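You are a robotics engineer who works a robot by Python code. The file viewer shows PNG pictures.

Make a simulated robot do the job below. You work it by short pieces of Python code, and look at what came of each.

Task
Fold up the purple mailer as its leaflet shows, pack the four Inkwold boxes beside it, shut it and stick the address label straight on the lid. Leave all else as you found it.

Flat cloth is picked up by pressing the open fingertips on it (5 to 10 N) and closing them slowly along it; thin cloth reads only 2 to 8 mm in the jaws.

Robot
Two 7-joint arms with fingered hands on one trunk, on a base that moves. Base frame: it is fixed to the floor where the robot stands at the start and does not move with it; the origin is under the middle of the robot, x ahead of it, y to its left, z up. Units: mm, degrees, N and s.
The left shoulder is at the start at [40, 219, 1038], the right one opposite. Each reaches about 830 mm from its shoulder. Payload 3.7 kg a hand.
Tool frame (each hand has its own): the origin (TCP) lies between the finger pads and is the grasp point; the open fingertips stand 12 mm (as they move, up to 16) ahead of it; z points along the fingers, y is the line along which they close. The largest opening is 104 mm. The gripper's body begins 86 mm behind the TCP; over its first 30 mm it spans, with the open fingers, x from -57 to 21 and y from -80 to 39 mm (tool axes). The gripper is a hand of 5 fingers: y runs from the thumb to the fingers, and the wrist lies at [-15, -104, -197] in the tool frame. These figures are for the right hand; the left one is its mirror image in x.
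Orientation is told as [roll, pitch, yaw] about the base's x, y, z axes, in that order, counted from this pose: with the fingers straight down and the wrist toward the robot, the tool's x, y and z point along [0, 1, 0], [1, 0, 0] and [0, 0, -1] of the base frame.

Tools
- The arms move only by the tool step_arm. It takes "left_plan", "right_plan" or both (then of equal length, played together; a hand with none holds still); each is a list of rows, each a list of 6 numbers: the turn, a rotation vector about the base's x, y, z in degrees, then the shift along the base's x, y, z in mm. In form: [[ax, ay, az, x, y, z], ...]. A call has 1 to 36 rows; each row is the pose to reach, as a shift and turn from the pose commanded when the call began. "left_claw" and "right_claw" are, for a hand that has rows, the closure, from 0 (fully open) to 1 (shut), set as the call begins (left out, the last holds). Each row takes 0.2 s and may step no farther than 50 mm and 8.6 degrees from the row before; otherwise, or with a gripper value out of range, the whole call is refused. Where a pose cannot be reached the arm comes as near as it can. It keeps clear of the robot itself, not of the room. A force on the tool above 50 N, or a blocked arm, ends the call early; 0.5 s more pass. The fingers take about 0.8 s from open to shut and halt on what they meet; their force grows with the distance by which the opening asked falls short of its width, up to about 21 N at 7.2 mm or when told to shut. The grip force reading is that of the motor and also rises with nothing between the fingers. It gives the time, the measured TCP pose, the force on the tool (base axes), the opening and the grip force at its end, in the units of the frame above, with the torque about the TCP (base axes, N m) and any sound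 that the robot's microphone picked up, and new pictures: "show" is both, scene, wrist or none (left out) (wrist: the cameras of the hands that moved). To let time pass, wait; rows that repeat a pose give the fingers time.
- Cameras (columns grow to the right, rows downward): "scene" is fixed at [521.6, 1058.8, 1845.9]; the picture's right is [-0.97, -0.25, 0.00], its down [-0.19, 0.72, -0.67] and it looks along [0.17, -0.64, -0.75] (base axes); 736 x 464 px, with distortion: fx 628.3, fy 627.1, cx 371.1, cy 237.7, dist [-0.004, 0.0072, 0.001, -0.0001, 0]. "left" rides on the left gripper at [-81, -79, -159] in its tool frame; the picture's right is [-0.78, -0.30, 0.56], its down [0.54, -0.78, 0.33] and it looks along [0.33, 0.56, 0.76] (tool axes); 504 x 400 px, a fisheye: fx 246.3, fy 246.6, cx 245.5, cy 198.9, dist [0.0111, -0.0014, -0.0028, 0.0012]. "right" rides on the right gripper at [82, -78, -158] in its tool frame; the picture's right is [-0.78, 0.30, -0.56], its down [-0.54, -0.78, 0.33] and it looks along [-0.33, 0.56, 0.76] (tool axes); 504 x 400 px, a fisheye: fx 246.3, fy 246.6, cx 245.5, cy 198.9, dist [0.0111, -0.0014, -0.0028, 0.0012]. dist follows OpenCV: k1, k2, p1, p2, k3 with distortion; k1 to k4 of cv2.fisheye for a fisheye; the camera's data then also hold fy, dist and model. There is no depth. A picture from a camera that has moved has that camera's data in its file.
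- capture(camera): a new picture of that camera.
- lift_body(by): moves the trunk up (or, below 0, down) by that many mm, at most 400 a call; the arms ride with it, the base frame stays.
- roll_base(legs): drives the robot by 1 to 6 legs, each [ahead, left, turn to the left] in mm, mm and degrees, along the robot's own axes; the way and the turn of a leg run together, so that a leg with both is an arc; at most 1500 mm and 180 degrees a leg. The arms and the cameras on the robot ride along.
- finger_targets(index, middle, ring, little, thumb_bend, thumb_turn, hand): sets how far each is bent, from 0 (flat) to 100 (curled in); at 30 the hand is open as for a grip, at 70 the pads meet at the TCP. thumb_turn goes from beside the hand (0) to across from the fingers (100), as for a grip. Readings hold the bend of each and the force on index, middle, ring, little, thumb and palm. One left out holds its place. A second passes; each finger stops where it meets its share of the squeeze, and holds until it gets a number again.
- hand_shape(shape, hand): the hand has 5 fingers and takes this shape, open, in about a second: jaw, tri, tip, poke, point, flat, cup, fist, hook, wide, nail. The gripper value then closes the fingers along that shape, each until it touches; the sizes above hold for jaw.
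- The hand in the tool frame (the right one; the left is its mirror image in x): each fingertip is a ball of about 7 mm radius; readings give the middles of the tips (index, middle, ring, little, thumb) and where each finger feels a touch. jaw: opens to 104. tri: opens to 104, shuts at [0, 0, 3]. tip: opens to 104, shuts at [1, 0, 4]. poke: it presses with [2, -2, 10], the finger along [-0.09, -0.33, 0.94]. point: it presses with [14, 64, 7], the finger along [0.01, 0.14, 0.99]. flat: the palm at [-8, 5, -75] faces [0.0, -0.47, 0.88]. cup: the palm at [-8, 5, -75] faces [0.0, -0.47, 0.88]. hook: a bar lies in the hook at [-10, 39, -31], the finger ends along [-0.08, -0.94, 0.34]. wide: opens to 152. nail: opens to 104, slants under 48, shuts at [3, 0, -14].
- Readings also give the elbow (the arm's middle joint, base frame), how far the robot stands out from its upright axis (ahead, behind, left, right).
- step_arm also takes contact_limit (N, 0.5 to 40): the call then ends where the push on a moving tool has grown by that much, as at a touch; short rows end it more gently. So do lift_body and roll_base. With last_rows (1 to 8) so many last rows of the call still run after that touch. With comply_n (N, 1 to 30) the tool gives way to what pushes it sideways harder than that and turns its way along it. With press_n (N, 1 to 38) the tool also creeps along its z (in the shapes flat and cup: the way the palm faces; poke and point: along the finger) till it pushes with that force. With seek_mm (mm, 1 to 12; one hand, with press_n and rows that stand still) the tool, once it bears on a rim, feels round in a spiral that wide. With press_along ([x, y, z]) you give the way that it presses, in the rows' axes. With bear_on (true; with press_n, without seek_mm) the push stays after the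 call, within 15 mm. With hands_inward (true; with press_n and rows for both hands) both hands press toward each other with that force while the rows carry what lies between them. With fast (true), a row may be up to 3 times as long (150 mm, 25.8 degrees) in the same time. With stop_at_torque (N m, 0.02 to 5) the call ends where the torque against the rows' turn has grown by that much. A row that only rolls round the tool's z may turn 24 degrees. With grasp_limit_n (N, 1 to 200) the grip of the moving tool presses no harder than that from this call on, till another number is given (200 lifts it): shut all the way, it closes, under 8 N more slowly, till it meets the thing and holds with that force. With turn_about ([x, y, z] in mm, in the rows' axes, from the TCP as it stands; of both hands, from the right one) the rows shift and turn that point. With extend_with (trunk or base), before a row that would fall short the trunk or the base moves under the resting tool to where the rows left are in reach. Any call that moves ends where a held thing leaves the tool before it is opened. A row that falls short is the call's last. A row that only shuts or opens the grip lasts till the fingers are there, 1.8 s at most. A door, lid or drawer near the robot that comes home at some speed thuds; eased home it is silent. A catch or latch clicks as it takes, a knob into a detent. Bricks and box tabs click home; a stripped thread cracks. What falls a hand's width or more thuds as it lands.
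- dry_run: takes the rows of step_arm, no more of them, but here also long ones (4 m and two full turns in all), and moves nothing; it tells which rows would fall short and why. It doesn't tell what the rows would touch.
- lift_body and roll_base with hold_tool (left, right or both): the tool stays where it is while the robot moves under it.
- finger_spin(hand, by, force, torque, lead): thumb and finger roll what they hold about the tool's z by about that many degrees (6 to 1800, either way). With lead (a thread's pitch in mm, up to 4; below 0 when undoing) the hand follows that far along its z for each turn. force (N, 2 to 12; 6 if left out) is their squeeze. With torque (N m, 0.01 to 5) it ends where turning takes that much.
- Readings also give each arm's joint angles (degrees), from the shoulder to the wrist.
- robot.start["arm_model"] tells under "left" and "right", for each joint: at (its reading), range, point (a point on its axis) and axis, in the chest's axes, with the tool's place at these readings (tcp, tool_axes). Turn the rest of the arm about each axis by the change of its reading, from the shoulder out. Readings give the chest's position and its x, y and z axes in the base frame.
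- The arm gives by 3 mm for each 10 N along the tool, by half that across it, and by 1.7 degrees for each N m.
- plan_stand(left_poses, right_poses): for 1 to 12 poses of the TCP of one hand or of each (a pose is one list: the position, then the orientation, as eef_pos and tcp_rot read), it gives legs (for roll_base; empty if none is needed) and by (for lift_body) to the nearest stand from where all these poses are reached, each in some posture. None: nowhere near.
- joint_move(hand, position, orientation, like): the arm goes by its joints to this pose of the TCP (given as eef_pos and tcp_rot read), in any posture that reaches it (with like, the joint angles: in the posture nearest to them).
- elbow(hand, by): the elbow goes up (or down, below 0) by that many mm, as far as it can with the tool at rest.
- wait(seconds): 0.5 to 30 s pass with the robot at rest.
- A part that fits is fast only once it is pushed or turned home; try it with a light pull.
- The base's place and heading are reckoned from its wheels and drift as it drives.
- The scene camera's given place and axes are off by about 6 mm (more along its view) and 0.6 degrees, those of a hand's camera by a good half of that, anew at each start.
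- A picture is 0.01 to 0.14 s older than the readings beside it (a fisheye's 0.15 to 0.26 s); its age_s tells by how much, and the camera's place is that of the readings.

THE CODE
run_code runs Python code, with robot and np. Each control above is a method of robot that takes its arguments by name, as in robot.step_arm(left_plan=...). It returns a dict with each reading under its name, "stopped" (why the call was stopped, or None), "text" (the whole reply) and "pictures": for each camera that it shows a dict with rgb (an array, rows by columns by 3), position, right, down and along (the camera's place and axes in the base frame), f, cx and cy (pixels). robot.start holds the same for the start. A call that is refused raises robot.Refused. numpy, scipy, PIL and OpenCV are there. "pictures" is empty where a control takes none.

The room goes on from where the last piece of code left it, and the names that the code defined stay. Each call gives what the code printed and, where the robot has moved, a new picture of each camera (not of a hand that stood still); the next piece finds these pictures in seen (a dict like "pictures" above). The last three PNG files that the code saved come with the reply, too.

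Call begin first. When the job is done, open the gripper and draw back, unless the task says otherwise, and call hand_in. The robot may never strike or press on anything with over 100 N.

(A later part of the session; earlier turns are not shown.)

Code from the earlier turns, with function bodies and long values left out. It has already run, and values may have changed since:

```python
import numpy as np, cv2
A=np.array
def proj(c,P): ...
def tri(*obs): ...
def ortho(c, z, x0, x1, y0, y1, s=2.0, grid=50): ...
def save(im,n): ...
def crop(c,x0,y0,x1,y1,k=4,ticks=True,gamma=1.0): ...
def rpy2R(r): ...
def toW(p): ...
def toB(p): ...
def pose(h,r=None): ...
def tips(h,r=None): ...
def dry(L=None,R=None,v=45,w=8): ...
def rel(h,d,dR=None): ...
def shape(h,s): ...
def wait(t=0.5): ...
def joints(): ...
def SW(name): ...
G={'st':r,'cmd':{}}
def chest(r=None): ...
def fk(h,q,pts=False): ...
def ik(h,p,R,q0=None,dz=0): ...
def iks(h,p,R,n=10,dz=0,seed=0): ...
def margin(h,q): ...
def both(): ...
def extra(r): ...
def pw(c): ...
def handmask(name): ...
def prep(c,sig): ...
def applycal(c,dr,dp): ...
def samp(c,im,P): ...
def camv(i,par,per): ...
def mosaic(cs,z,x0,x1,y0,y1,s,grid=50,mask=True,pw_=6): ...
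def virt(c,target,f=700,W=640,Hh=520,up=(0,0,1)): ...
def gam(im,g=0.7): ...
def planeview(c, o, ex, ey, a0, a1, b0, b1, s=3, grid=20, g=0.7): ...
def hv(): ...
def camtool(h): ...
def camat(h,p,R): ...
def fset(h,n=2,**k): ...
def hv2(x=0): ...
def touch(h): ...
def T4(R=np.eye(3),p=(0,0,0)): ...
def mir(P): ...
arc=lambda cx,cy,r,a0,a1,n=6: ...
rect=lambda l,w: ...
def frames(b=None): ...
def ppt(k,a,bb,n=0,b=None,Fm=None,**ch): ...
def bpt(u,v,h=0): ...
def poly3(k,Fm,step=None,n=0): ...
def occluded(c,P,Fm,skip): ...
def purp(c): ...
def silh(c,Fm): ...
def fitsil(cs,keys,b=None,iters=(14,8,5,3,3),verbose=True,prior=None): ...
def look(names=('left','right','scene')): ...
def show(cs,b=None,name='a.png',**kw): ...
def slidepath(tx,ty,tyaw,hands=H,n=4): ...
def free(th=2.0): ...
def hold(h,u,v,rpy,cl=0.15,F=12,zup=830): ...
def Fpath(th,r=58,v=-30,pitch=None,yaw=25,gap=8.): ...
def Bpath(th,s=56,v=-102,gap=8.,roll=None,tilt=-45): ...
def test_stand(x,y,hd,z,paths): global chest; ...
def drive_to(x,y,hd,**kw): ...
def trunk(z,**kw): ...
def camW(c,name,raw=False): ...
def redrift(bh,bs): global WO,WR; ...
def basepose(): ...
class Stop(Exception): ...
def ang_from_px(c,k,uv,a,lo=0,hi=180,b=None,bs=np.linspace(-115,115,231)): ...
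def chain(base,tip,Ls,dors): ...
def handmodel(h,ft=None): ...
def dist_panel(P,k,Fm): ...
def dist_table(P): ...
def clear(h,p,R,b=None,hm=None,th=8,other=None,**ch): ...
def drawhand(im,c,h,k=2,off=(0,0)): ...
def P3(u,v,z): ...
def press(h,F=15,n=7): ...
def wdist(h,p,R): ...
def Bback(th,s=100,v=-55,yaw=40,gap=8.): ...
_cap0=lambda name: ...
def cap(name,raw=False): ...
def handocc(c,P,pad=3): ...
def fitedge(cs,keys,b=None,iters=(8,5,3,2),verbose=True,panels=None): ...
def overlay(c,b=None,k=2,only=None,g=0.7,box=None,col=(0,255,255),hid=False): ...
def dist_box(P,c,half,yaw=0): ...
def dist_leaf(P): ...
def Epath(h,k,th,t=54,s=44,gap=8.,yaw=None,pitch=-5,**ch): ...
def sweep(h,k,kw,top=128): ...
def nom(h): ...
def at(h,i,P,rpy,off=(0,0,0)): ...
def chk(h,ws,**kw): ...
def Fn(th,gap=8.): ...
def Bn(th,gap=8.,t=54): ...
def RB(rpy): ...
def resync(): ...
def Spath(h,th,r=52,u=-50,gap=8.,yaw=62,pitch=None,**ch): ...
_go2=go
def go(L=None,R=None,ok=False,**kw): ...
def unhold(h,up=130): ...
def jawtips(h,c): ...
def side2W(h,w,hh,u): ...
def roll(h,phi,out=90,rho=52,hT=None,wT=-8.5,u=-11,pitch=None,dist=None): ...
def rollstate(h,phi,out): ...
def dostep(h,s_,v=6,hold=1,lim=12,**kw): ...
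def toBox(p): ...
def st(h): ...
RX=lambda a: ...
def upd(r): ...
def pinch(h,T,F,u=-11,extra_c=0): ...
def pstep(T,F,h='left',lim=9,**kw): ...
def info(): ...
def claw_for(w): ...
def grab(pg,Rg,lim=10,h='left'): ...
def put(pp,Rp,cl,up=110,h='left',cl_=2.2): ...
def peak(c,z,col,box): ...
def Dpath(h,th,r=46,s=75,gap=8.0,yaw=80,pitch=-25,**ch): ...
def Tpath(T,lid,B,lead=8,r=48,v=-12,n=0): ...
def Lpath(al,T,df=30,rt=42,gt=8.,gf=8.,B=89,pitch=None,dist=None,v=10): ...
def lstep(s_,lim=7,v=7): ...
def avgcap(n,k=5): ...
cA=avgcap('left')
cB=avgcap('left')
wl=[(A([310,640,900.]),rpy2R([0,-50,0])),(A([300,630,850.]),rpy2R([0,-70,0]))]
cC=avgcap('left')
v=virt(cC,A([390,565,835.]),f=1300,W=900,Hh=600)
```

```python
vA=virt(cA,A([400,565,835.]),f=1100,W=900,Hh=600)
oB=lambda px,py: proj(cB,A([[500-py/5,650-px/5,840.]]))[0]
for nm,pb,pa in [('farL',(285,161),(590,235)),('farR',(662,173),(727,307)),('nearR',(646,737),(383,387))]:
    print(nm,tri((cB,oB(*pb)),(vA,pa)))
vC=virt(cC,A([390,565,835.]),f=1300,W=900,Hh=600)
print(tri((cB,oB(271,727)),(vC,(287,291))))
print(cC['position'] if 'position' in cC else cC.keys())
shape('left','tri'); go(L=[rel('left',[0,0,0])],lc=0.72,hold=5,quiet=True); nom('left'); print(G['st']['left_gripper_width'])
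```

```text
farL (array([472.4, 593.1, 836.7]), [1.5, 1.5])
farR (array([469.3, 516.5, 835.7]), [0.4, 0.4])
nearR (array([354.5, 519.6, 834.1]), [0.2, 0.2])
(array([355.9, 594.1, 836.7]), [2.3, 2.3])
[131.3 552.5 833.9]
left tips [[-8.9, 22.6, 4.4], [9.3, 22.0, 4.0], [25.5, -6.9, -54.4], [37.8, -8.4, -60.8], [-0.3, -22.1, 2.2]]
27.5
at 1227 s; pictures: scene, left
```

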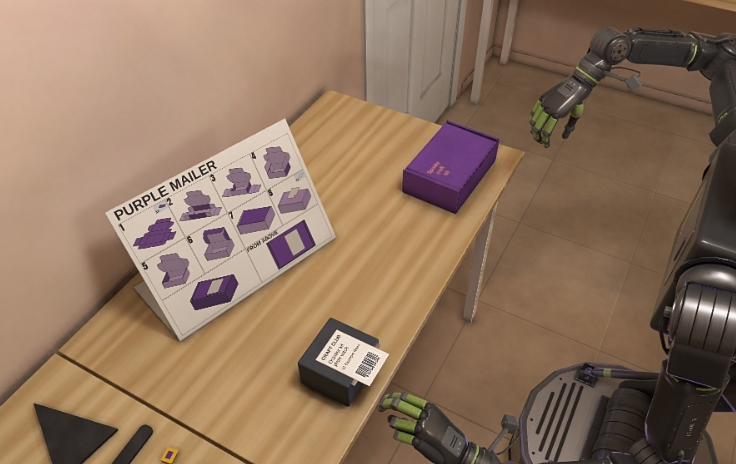

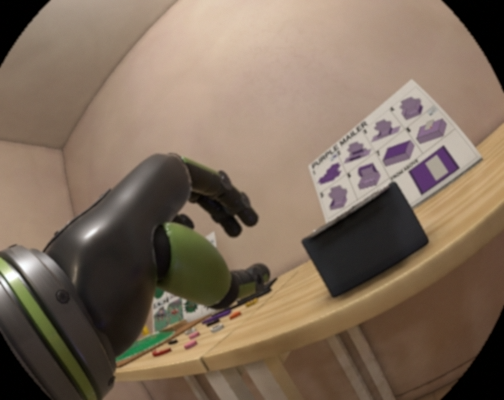

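```python
import inspect
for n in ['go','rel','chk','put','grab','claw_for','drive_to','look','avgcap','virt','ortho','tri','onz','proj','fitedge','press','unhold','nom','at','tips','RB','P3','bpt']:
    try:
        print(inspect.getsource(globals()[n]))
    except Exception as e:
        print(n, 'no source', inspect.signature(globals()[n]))
print(pose('left')); print(pose('right')); print(basepose())
cs=look()
for c,n in zip(cs,['l','r','s']): save(c['rgb'],n+'.png') if False else None
```

```text
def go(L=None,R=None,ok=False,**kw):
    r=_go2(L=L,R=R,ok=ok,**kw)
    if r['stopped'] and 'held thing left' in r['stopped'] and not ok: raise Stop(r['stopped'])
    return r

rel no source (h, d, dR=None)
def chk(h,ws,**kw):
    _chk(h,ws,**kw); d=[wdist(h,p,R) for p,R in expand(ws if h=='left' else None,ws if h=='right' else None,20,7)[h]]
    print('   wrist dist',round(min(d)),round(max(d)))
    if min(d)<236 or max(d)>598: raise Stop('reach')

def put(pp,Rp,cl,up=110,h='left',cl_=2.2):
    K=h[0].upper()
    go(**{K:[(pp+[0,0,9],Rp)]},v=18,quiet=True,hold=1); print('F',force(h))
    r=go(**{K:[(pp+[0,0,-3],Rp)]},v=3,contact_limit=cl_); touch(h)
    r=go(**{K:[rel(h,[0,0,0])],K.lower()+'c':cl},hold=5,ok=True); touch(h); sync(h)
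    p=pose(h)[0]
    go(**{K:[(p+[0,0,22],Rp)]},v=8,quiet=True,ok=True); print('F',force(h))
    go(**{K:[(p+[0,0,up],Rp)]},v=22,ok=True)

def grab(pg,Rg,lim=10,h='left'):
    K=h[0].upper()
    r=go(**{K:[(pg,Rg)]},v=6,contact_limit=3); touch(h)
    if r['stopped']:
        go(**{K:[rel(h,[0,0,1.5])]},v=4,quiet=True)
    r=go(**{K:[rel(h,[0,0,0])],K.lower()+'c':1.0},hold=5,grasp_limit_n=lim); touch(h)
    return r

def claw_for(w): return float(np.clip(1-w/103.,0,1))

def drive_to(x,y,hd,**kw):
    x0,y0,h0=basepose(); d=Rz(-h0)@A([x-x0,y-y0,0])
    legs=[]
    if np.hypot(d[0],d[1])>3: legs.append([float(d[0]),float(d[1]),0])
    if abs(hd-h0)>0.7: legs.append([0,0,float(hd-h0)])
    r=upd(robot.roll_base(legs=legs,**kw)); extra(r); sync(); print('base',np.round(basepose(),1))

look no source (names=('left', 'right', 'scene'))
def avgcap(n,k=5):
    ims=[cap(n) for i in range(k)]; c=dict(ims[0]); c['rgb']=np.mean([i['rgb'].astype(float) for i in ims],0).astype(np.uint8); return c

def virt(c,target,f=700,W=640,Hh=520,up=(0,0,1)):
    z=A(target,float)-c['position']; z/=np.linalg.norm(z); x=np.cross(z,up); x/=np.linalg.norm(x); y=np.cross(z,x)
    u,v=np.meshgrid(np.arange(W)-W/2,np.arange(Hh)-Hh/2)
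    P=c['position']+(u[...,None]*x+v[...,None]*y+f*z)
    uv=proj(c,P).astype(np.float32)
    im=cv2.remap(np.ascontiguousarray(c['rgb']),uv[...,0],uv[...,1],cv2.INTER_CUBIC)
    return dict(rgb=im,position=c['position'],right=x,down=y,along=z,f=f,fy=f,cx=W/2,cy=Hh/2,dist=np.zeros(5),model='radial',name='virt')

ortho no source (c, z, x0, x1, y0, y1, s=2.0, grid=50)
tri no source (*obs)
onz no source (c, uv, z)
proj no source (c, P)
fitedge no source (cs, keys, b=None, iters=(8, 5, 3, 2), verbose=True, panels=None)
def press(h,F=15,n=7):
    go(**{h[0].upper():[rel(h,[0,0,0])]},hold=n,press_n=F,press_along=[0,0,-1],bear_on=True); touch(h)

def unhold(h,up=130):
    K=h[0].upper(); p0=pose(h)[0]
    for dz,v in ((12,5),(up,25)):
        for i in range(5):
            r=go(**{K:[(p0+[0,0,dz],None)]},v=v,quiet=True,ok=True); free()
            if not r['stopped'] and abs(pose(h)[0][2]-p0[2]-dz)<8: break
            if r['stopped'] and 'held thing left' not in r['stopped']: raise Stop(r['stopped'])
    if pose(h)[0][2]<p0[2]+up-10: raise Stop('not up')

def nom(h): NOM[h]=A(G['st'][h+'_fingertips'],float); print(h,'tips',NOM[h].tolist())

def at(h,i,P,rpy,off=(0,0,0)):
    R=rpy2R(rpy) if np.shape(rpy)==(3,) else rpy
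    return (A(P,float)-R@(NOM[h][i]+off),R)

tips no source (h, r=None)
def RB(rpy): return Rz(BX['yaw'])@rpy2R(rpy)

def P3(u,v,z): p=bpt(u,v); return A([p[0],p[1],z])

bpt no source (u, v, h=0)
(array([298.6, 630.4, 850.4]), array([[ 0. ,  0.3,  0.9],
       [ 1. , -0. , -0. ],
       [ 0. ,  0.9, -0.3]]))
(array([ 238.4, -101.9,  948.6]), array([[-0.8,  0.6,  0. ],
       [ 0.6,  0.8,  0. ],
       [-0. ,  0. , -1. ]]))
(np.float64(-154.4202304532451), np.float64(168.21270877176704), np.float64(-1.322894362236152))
at 1227 s; pictures: none, as the robot has not moved
```

```python
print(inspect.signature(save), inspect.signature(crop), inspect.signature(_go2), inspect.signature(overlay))
cs=look()
from PIL import Image
Image.fromarray(cs[0]['rgb']).resize((1008,800),Image.BICUBIC).save('l.png')
Image.fromarray(cs[2]['rgb']).resize((1472,928),Image.BICUBIC).save('s.png')
print(G['st'].keys())
print(tips('left'))
```

```text
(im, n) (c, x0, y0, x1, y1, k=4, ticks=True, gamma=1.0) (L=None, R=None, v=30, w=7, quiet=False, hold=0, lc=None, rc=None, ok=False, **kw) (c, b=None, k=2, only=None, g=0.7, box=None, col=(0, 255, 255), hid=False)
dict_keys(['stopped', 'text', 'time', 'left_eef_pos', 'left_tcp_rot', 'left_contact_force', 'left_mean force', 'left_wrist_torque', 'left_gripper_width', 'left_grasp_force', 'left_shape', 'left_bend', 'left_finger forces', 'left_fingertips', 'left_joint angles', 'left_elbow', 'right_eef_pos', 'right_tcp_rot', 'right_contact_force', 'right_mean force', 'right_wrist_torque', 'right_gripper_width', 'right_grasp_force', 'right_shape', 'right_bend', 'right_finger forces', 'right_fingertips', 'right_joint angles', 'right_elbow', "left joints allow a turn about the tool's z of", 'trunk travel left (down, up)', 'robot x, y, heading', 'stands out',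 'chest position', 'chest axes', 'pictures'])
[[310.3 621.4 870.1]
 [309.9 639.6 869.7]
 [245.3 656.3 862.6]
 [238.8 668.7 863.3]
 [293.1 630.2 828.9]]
at 1227 s; pictures: l.png, s.png
```

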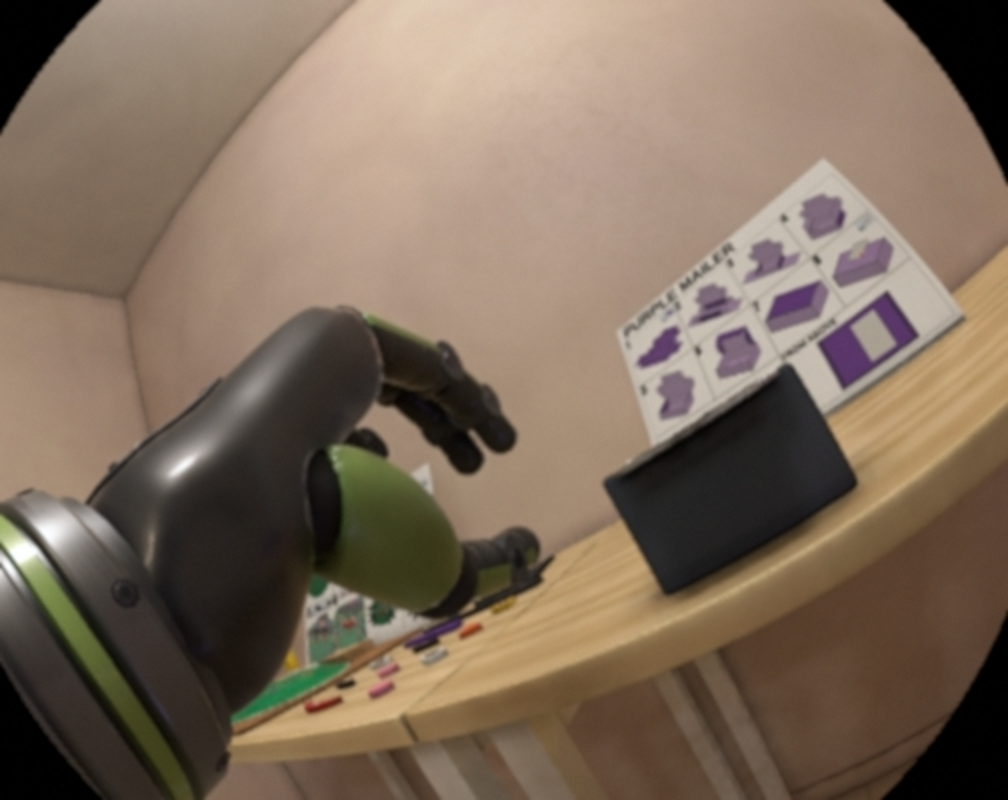

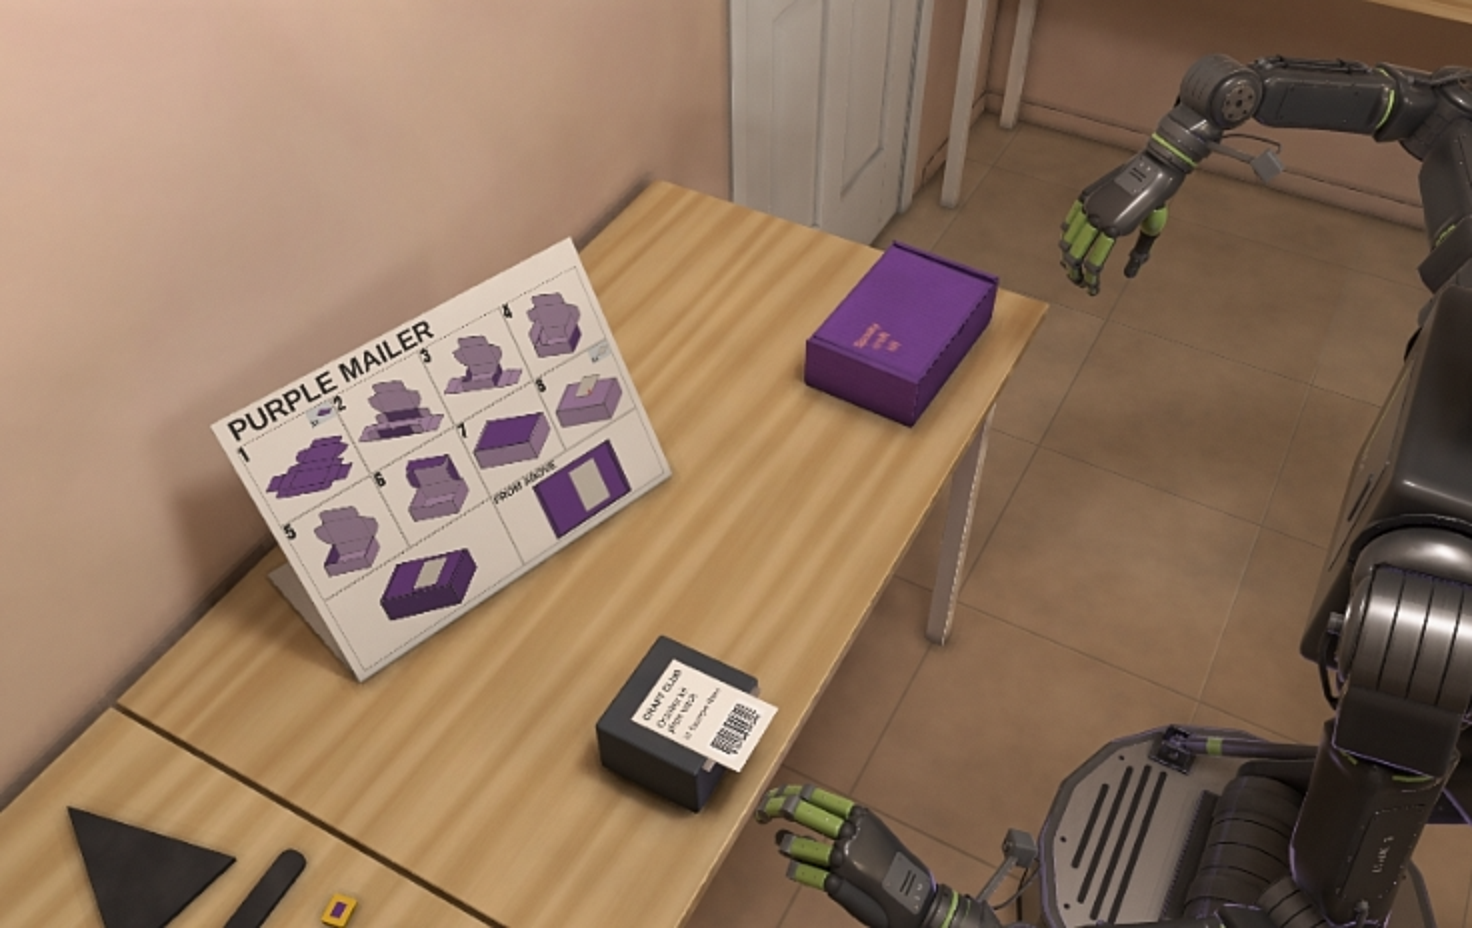

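```python
Rl=rpy2R([0,-90,-1.6])
print(np.round(Rl,3))
ws=[(A([300,600,842.]),rpy2R([0,-80,-1.6])),(A([315,558.7,835.7]),Rl)]
chk('left',ws+[(A([361,557.5,835.7]),Rl),(A([340,557.5,900.]),Rl)],other=True)
r=go(L=ws,v=15,w=4,hold=2)
print(tips('left'), G['st']['left_elbow'], G['st']['left_joint angles'])
cs=look()
vv=virt(cs[0],[360,557,835],f=900,W=900,Hh=600)
save(vv['rgb'],'l.png')
save(crop(cs[2],280,290,480,464,k=5),'s.png')
```

```text
[[ 0.  0.  1.]
 [ 1. -0. -0.]
 [ 0.  1. -0.]]
left clear: {'DISP~thumb3': 8.0, 'DISP~middle3': 14.0, 'DISP~index3': 14.0}
   wrist dist 415 474
L p [314.5 559.4 836.3] rpy [ 47.8 -89.9 -49.3] F [-0.5 -0.7 -0.2] err [-0.5  0.7  0.6] w 27.5 ff [0.0, 0.1, 0.0, 0.0, 0.1, 0.0]
[[318.7 550.4 858.9]
 [318.8 568.6 858.3]
 [260.8 586.4 829.5]
 [254.7 598.8 828. ]
 [316.7 559.1 814.2]] [185.5, 397.8, 745.3] [-0.5, -2.3, 44.4, 93.6, 135.0, -54.1, -120.2]
at 1229 s; pictures: scene, left, l.png, s.png
```

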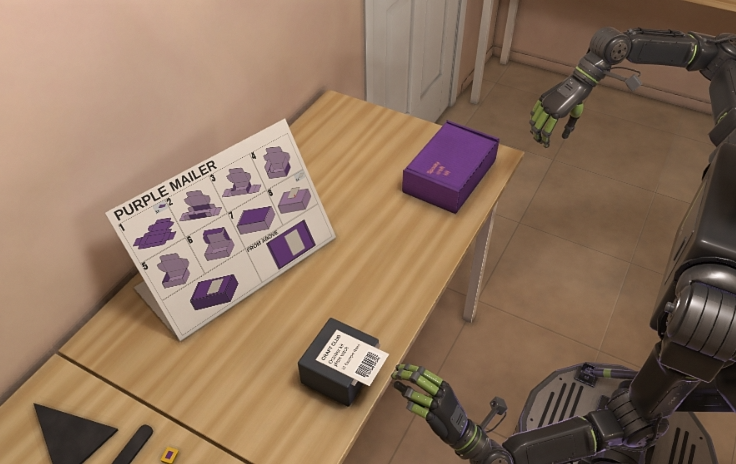

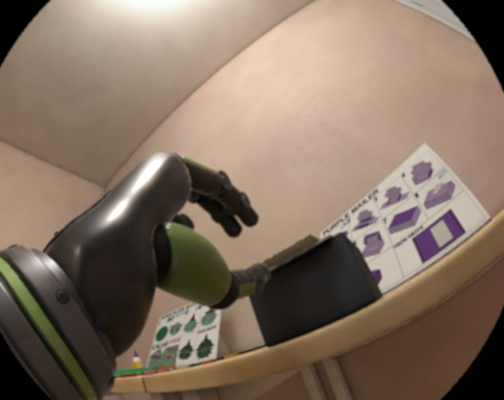

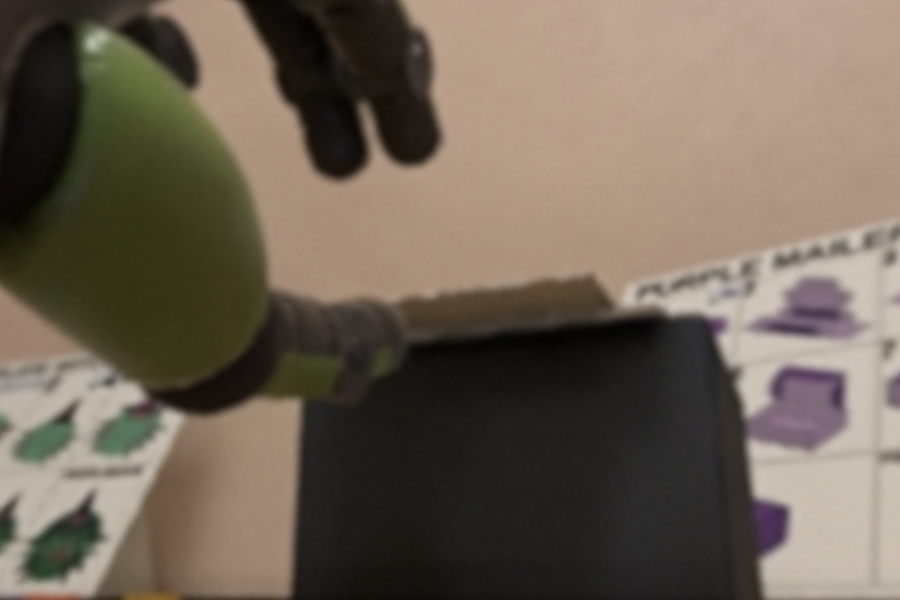

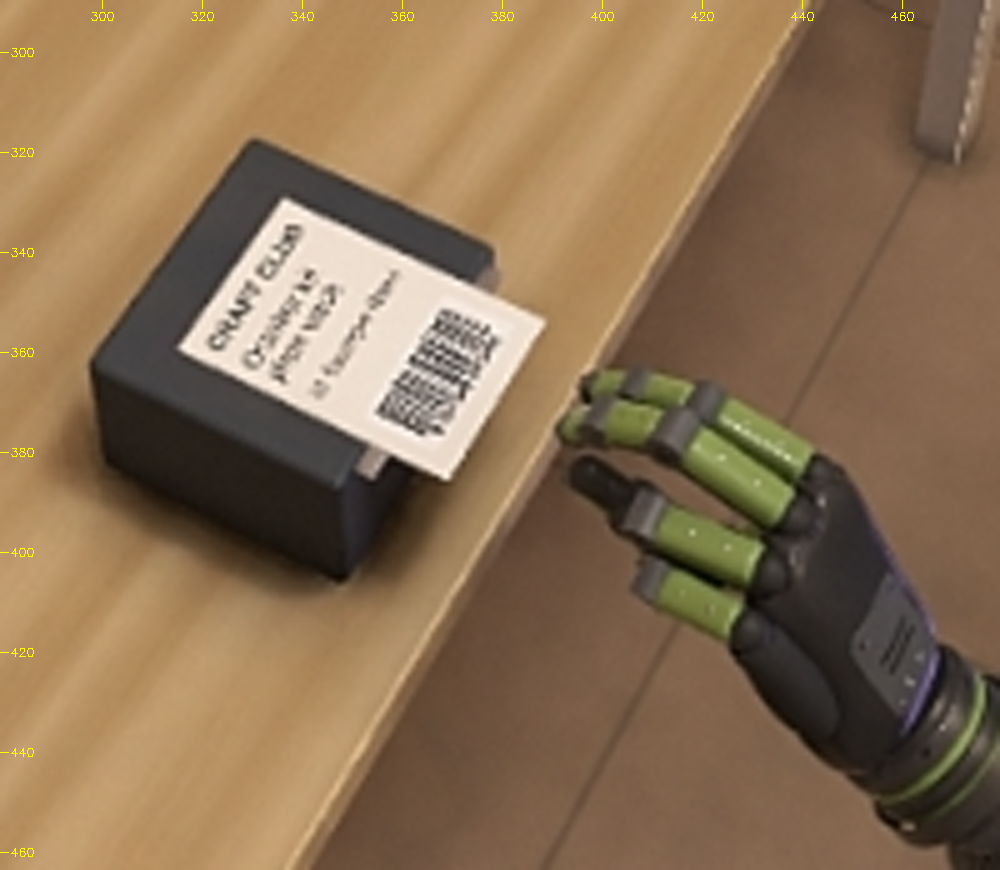

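```python
r=go(L=[(A([345,557.3,835.3]),Rl)],v=12,contact_limit=1.5)
r=go(L=[(A([361,557.0,835.3]),Rl)],v=6,contact_limit=1.5,hold=1)
print(tips('left')); touch('left')
cs=look()
c=avgcap('left',4)
vv=virt(c,[365,557,835],f=1300,W=900,Hh=600)
im=vv['rgb'].copy()
im=(255*(im/255.)**0.6).astype(np.uint8)
for P in [(354,519.6,835.5),(355.5,596,835.5)]+[tuple(t) for t in tips('left')[[0,1,4]]]:
    u=proj(vv,A(P,float)); cv2.circle(im,(int(u[0]),int(u[1])),3,(255,255,0),-1)
save(im,'l.png')
save(crop(cs[2],280,290,480,464,k=5),'s.png')
```

```text
L p [343.3 556.4 834.8] rpy [ 39.4 -89.9 -40.9] F [-0.4  0.1 -0.1] err [-1.7 -0.9 -0.5] w 27.5 ff [0.0, 0.1, 0.1, 0.0, 0.0, 0.1]
L p [361.8 557.7 834.8] rpy [ 29.3 -89.9 -30.8] F [-1.3 -0.8 -0.7] err [ 0.8  0.7 -0.5] w 27.5 ff [0.0, 0.0, 0.0, 0.0, 0.0, 0.1]
[[366.  548.7 857.4]
 [366.1 566.9 856.8]
 [308.1 584.6 828. ]
 [302.  597.1 826.5]
 [364.  557.3 812.7]]
left no touch
at 1232 s; pictures: scene, left, l.png, s.png
```

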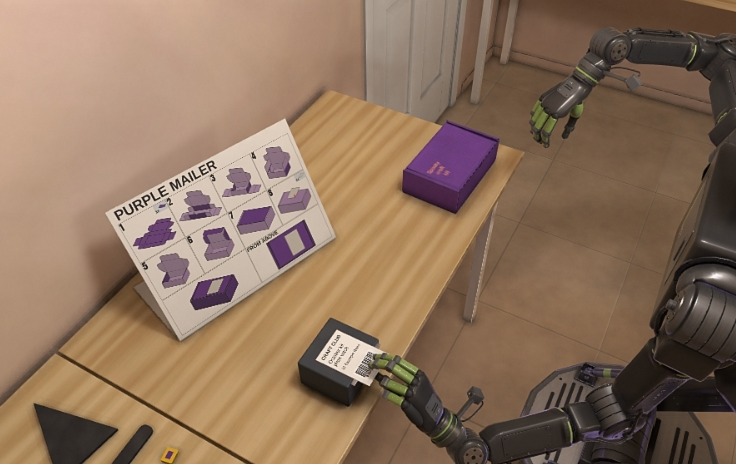

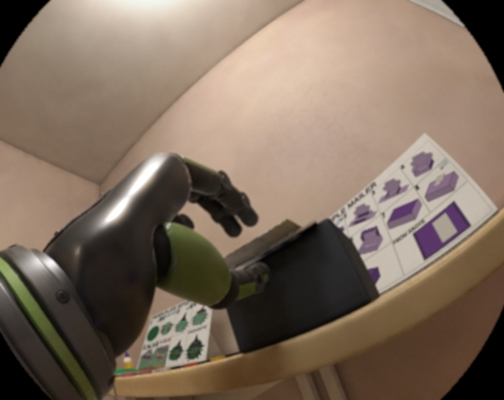

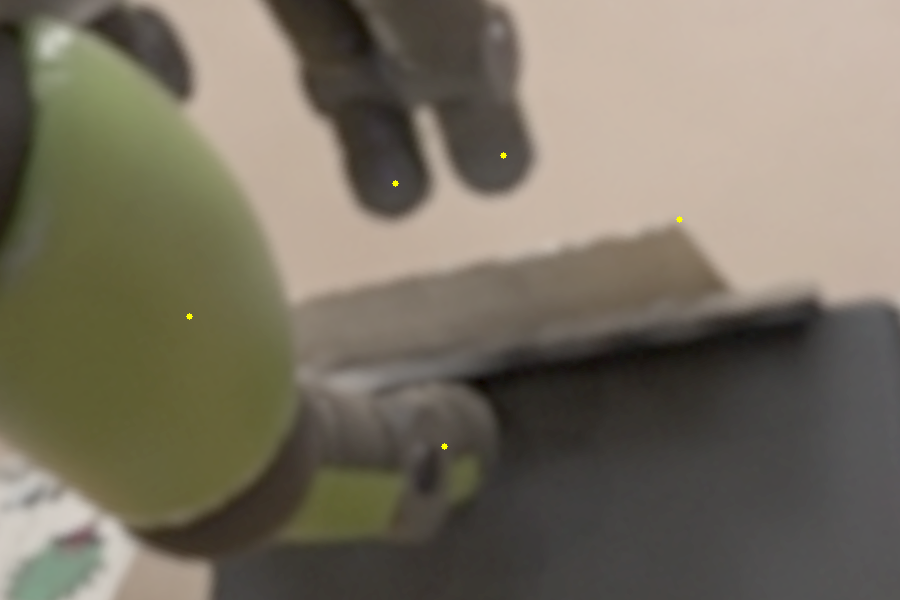

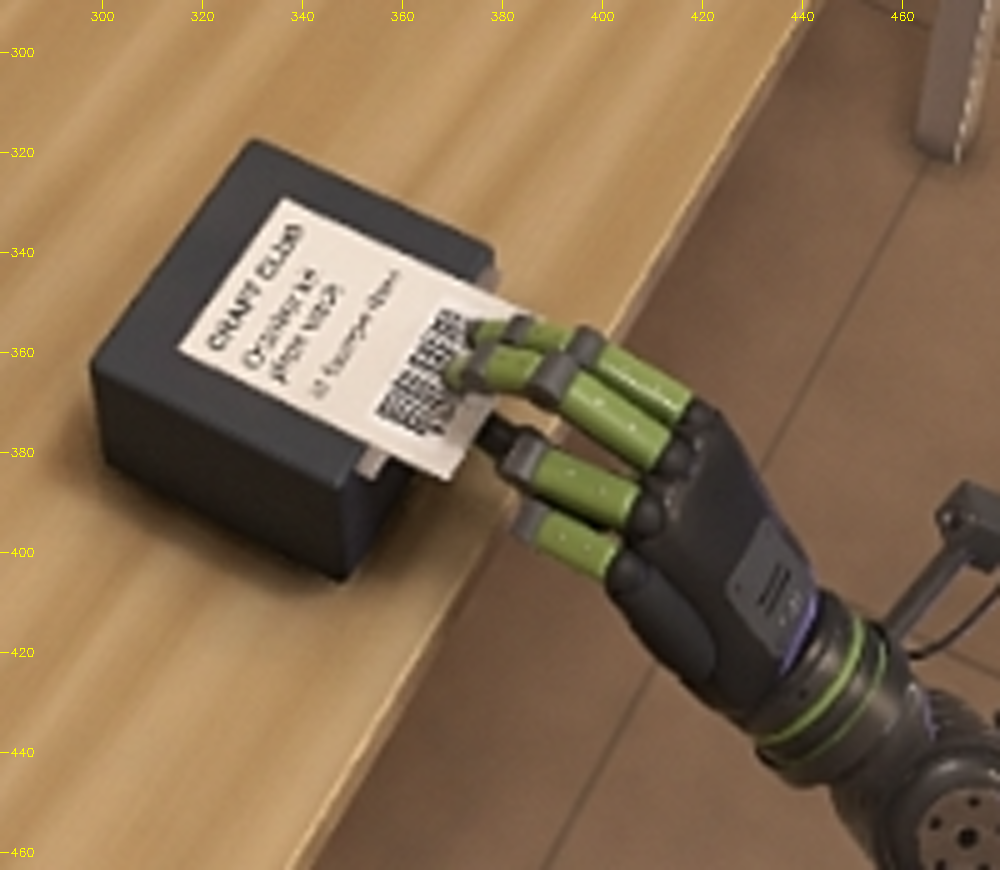

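```python
r=go(L=[rel('left',[0,0,0])],lc=0.92,hold=4)
print(tips('left')); touch('left')
r=go(L=[rel('left',[0,0,0])],lc=1.0,hold=6,grasp_limit_n=10)
print(tips('left')); touch('left'); print(r['text'][:900])
cs=look()
c=avgcap('left',4)
vv=virt(c,[365,557,835],f=1300,W=900,Hh=600)
im=(255*(vv['rgb']/255.)**0.6).astype(np.uint8)
save(im,'l.png')
save(crop(cs[2],280,290,480,464,k=5),'s.png')
```

```text
L p [361.5 557.7 835. ] rpy [ 25.2 -89.8 -26.8] F [ 0.1 -0.6 -0.4] err [ 0.5  0.7 -0.3] w 7.6 ff [0.0, 0.0, 0.0, 0.0, 0.0, 0.0]
[[365.9 548.6 847.1]
 [365.9 567.3 846.5]
 [307.8 584.8 828.3]
 [299.9 597.6 826.6]
 [365.1 557.6 821.8]]
left no touch
L p [361.4 557.7 835.1] rpy [ 16.6 -89.8 -18.2] F [0.1 0.8 0.5] err [ 0.4  0.7 -0.2] w 0.1 ff [5.5, 3.6, 0.0, 0.1, 8.7, 0.0]
[[366.  547.  840. ]
 [364.6 565.  839.8]
 [297.  584.2 828.8]
 [291.7 595.8 828.8]
 [364.8 556.6 829.4]]
  left index tool [-8.0, 0.6, 3.7] W [364.9 549.6 835.7]
  left middle tool [8.4, -0.1, 3.0] W [364.6 566.  835. ]
  left thumb tool [-0.9, 0.3, 3.2] W [364.6 556.7 835.4]
time: 1235.3
left_eef_pos: [674.0, 465.2, 835.1]
left_tcp_rot: [16.6, -89.8, -31.2]
left_contact_force: [0.3, 0.8, 0.5]
left_mean force: [0.02, -0.02, 0.44]
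left_wrist_torque: [-0.06, -0.04, 0.01]
left_gripper_width: 0.1
left_grasp_force: 9.9
left_shape: tri
left_bend: [70.0, 71.0, 100.0, 100.0, 70.0, 100.0]
left_finger forces: [5.5, 3.6, 0.0, 0.1, 8.7, 0.0]
left_fingertips: [[-10.6, 4.9, 4.9], [7.4, 4.7, 3.0], [24.7, -6.5, -65.1], [36.1, -6.6, -70.7], [-1.0, -5.7, 3.5]]
left_touch: [[-8.0, 0.6, 3.7], [8.4, -0.1, 3.0], -, -, [-0.9, 0.3, 3.2]]
left_joint angles: [6.5, -0.8, 42.8, 86.5, 132.5, -53.4, -122.5]
left_elbow: [225.7, 392.1, 750.2]
right_eef_pos: [407.0, -149.1, 946.2]
right_tcp_rot: [-0.2, -0.4, 42.0]
right_contact_force: [-0.5, 0.3, -0.8]
right_mean force: [-0.01, 0.11, 0.14]
right_wrist_torque: [-0.01, 0.0, 0.01]
right_gripper_width: 42.1
right_grasp_force: 0.2
right_shape: ja
at 1235 s; pictures: scene, left, l.png, s.png
```

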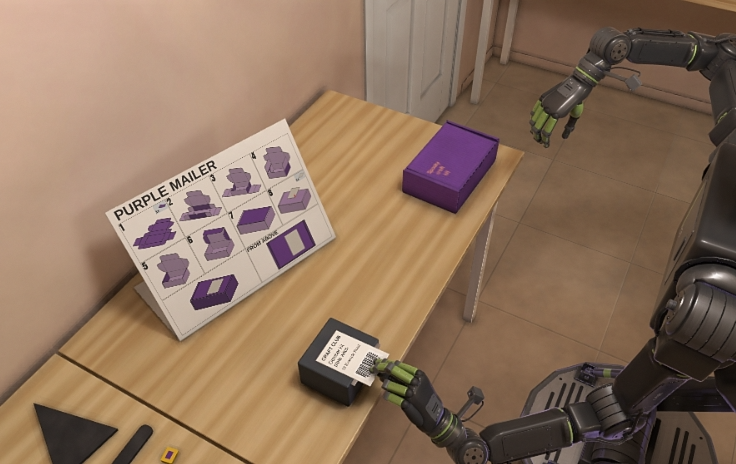

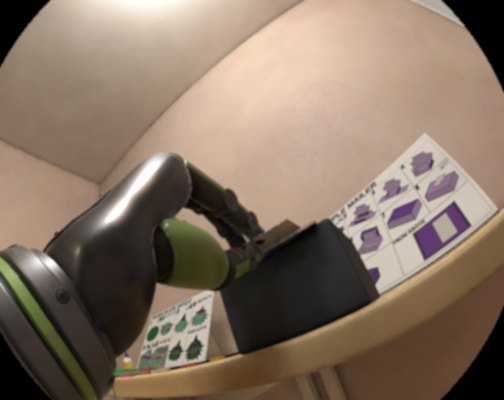

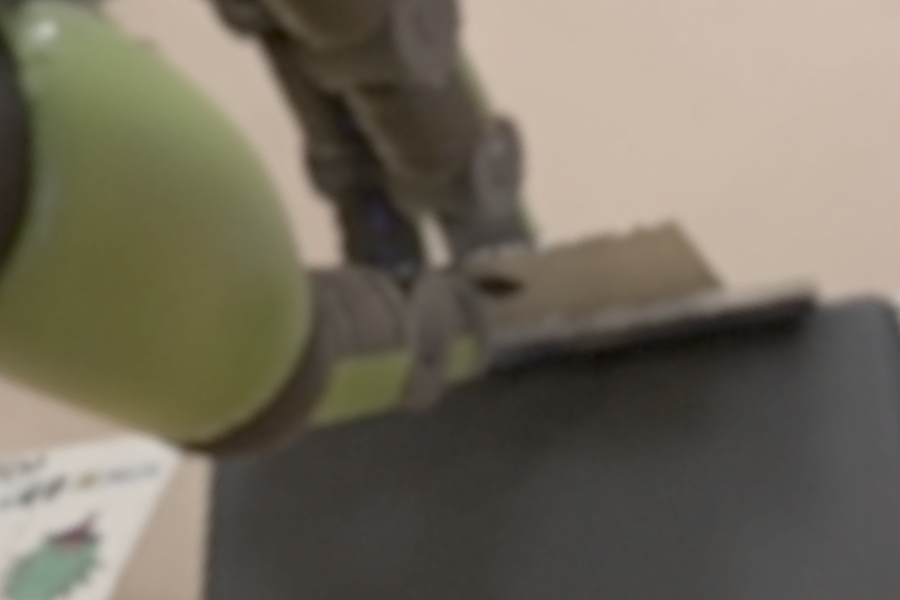

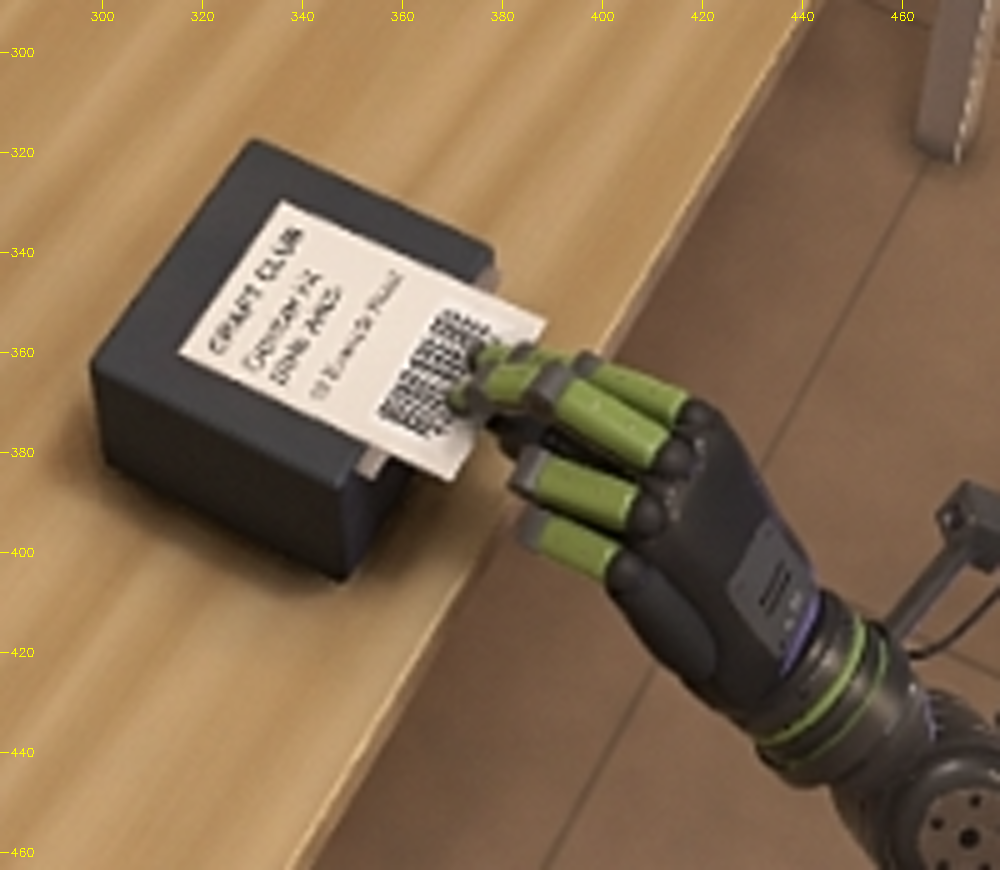

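```python
r=go(L=[rel('left',[-8,0.2,1.5])],v=3,contact_limit=4,hold=1); touch('left')
print(G['st']['left_wrist_torque'])
cs=look()
c=avgcap('left',4)
vv=virt(c,[365,557,835],f=1300,W=900,Hh=600)
im=(255*(vv['rgb']/255.)**0.6).astype(np.uint8)
save(im,'l.png')
save(crop(cs[2],280,290,480,464,k=5),'s.png')
```

```text
L p [350.9 556.  836.6] rpy [ 29.2 -89.7 -30.7] F [-0.   0.2  0. ] err [-2.1 -1.2 -0.2] w 0.1 ff [5.2, 4.0, 0.1, 0.0, 9.1, 0.0]
  left index tool [-9.2, 0.6, 4.2] W [354.9 546.7 837.2]
  left middle tool [7.9, 0.3, 3.3] W [354.4 563.8 836.9]
  left thumb tool [-1.2, 0.5, 2.0] W [352.9 554.7 837.1]
[0.0, -0.04, -0.02]
at 1236 s; pictures: scene, left, l.png, s.png
```

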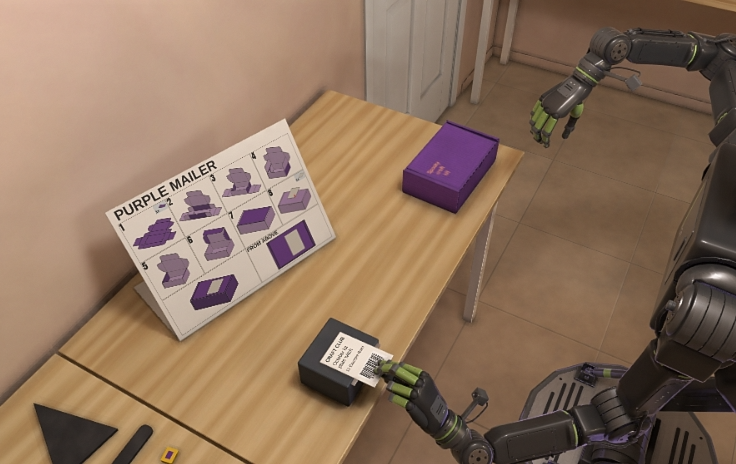

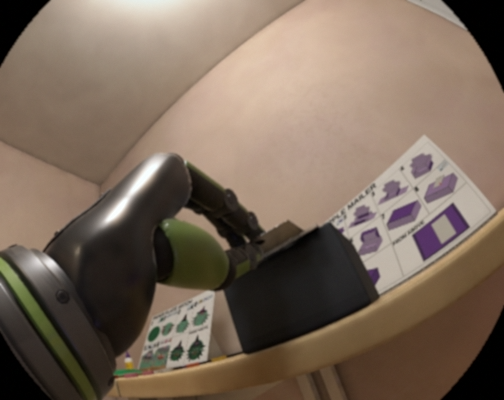

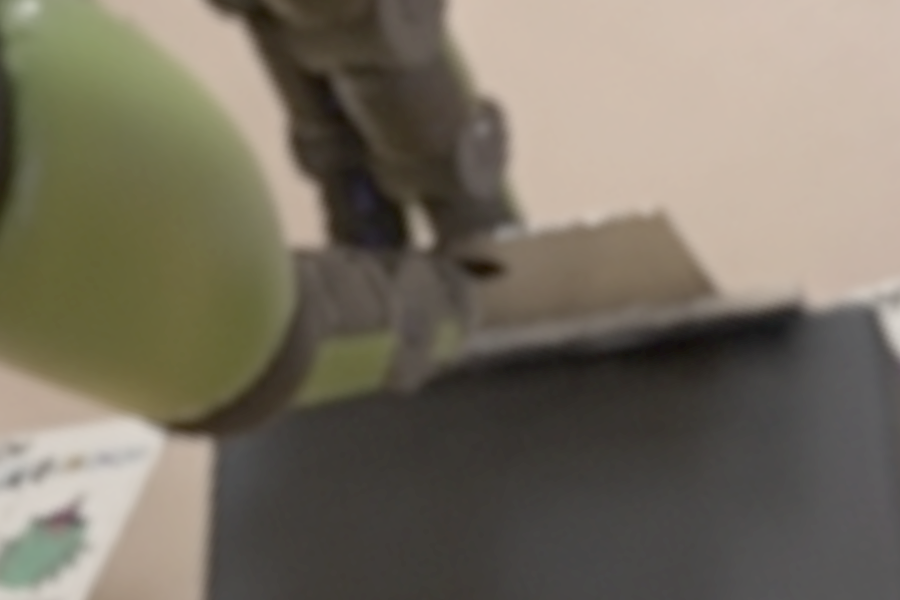

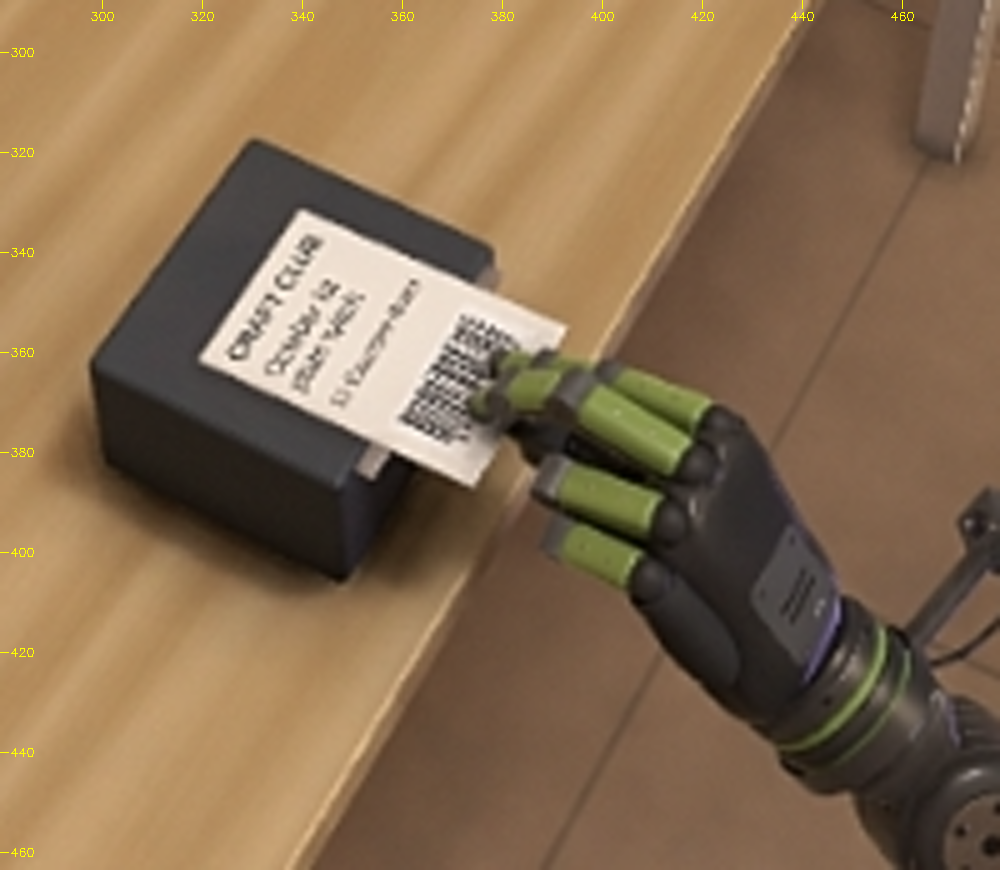

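```python
r=go(L=[rel('left',[-6,0,18])],v=4,contact_limit=4,hold=1); touch('left')
cs=look()
c=avgcap('left',4)
vv=virt(c,[385,557,850],f=1100,W=900,Hh=600)
im=(255*(vv['rgb']/255.)**0.6).astype(np.uint8)
save(im,'l.png')
save(crop(cs[2],280,290,480,464,k=5),'s.png')
```

```text
L p [346.4 557.3 853.9] rpy [ 21.8 -89.9 -23.2] F [-0.3  0.4 -0.6] err [-0.6  0.1 -0.9] w 0.1 ff [4.8, 4.2, 0.0, 0.1, 9.1, 0.0]
  left index tool [-9.3, -0.8, 4.5] W [350.7 547.9 853.1]
  left middle tool [7.7, -0.1, 2.0] W [348.6 565.  853.8]
  left thumb tool [-0.5, -0.2, 3.3] W [349.7 556.7 853.7]
at 1238 s; pictures: scene, left, l.png, s.png
```

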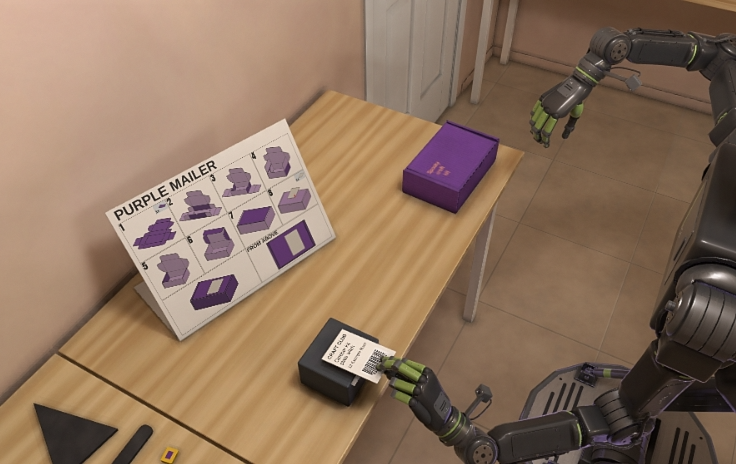

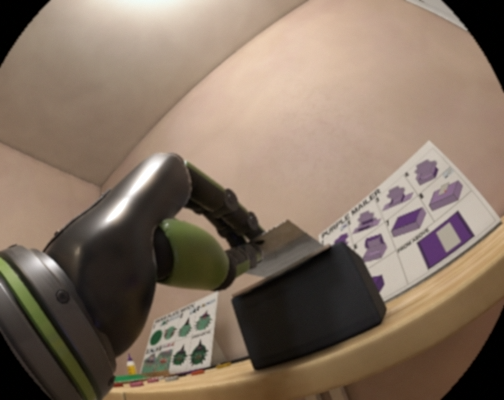

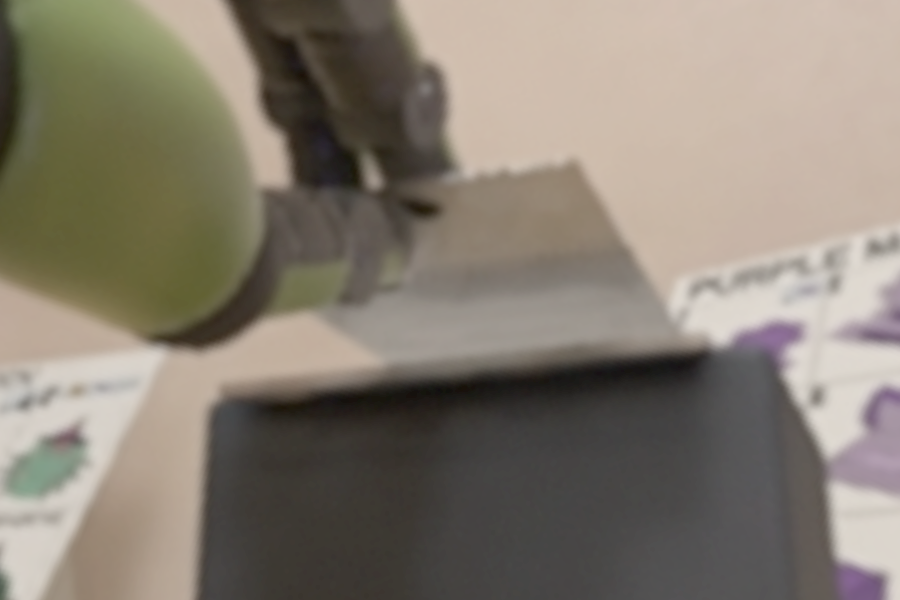

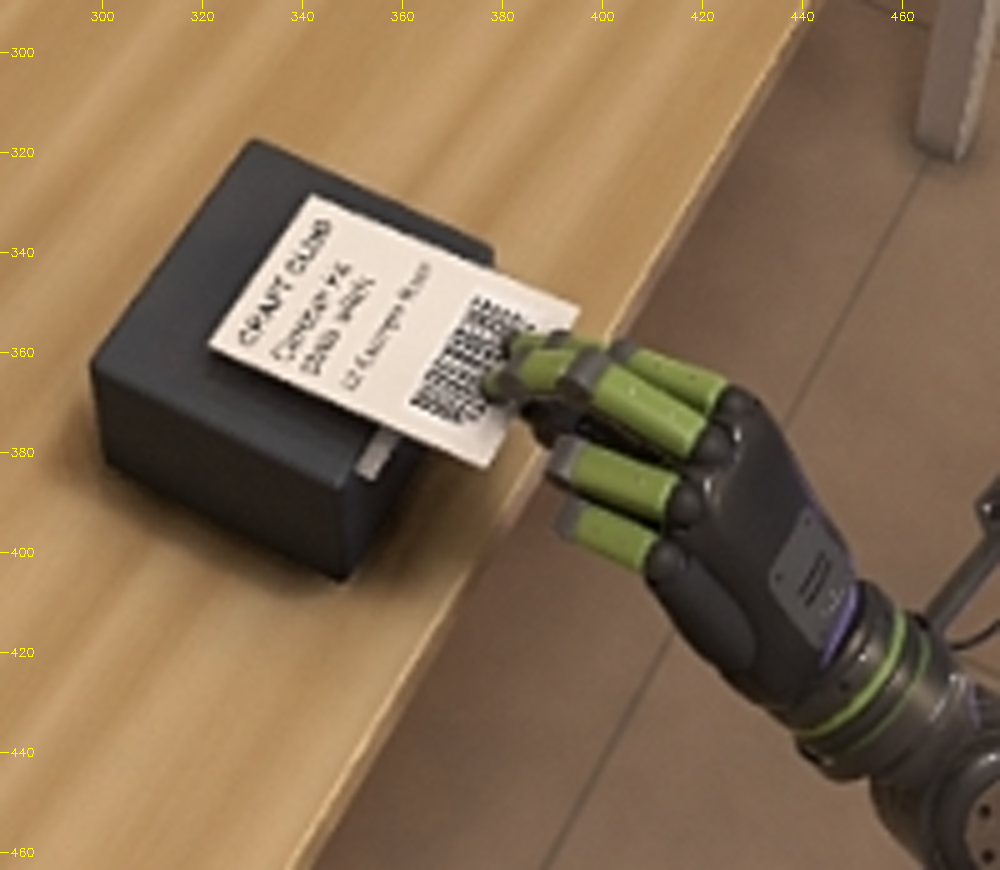

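```python
ws=[(A([335,557,900.]),Rl),(A([330,500,925.]),Rl)]
chk('left',ws,other=True)
r=go(L=ws,v=10,hold=2); touch('left')
cs=look()
cL=avgcap('left',5); cS=avgcap('scene',4)
pL,RL_=pose('left')
vv=virt(cL,pL+RL_@A([0,0,45.]),f=1300,W=1000,Hh=700)
im=(255*(vv['rgb']/255.)**0.7).astype(np.uint8)
for x in range(0,1000,100): cv2.putText(im,str(x),(x,12),0,0.4,(255,255,0)); cv2.line(im,(x,0),(x,5),(255,255,0))
for y in range(0,700,100): cv2.putText(im,str(y),(0,y),0,0.4,(255,255,0)); cv2.line(im,(0,y),(5,y),(255,255,0))
save(im,'l.png')
u=proj(cS,pL+RL_@A([0,0,45.])); print(u)
save(crop(cS,int(u[0])-60,int(u[1])-50,int(u[0])+60,int(u[1])+50,k=8),'s.png')
```

```text
left clear: {}
   wrist dist 370 438
L p [329.1 500.4 925.4] rpy [ 16.1 -89.8 -17.6] F [-0.1  0.7 -0.6] err [-0.9  0.4  0.4] w 0.1 ff [5.3, 4.1, 0.0, 0.1, 9.3, 0.0]
  left index tool [-9.3, 0.3, 4.6] W [333.5 491.  925.7]
  left middle tool [8.2, 0.1, 2.9] W [332.3 508.5 925.5]
  left thumb tool [-0.9, 0.0, 2.8] W [331.9 499.4 925.4]
[382.7 311.3]
at 1241 s; pictures: scene, left, l.png, s.png
```

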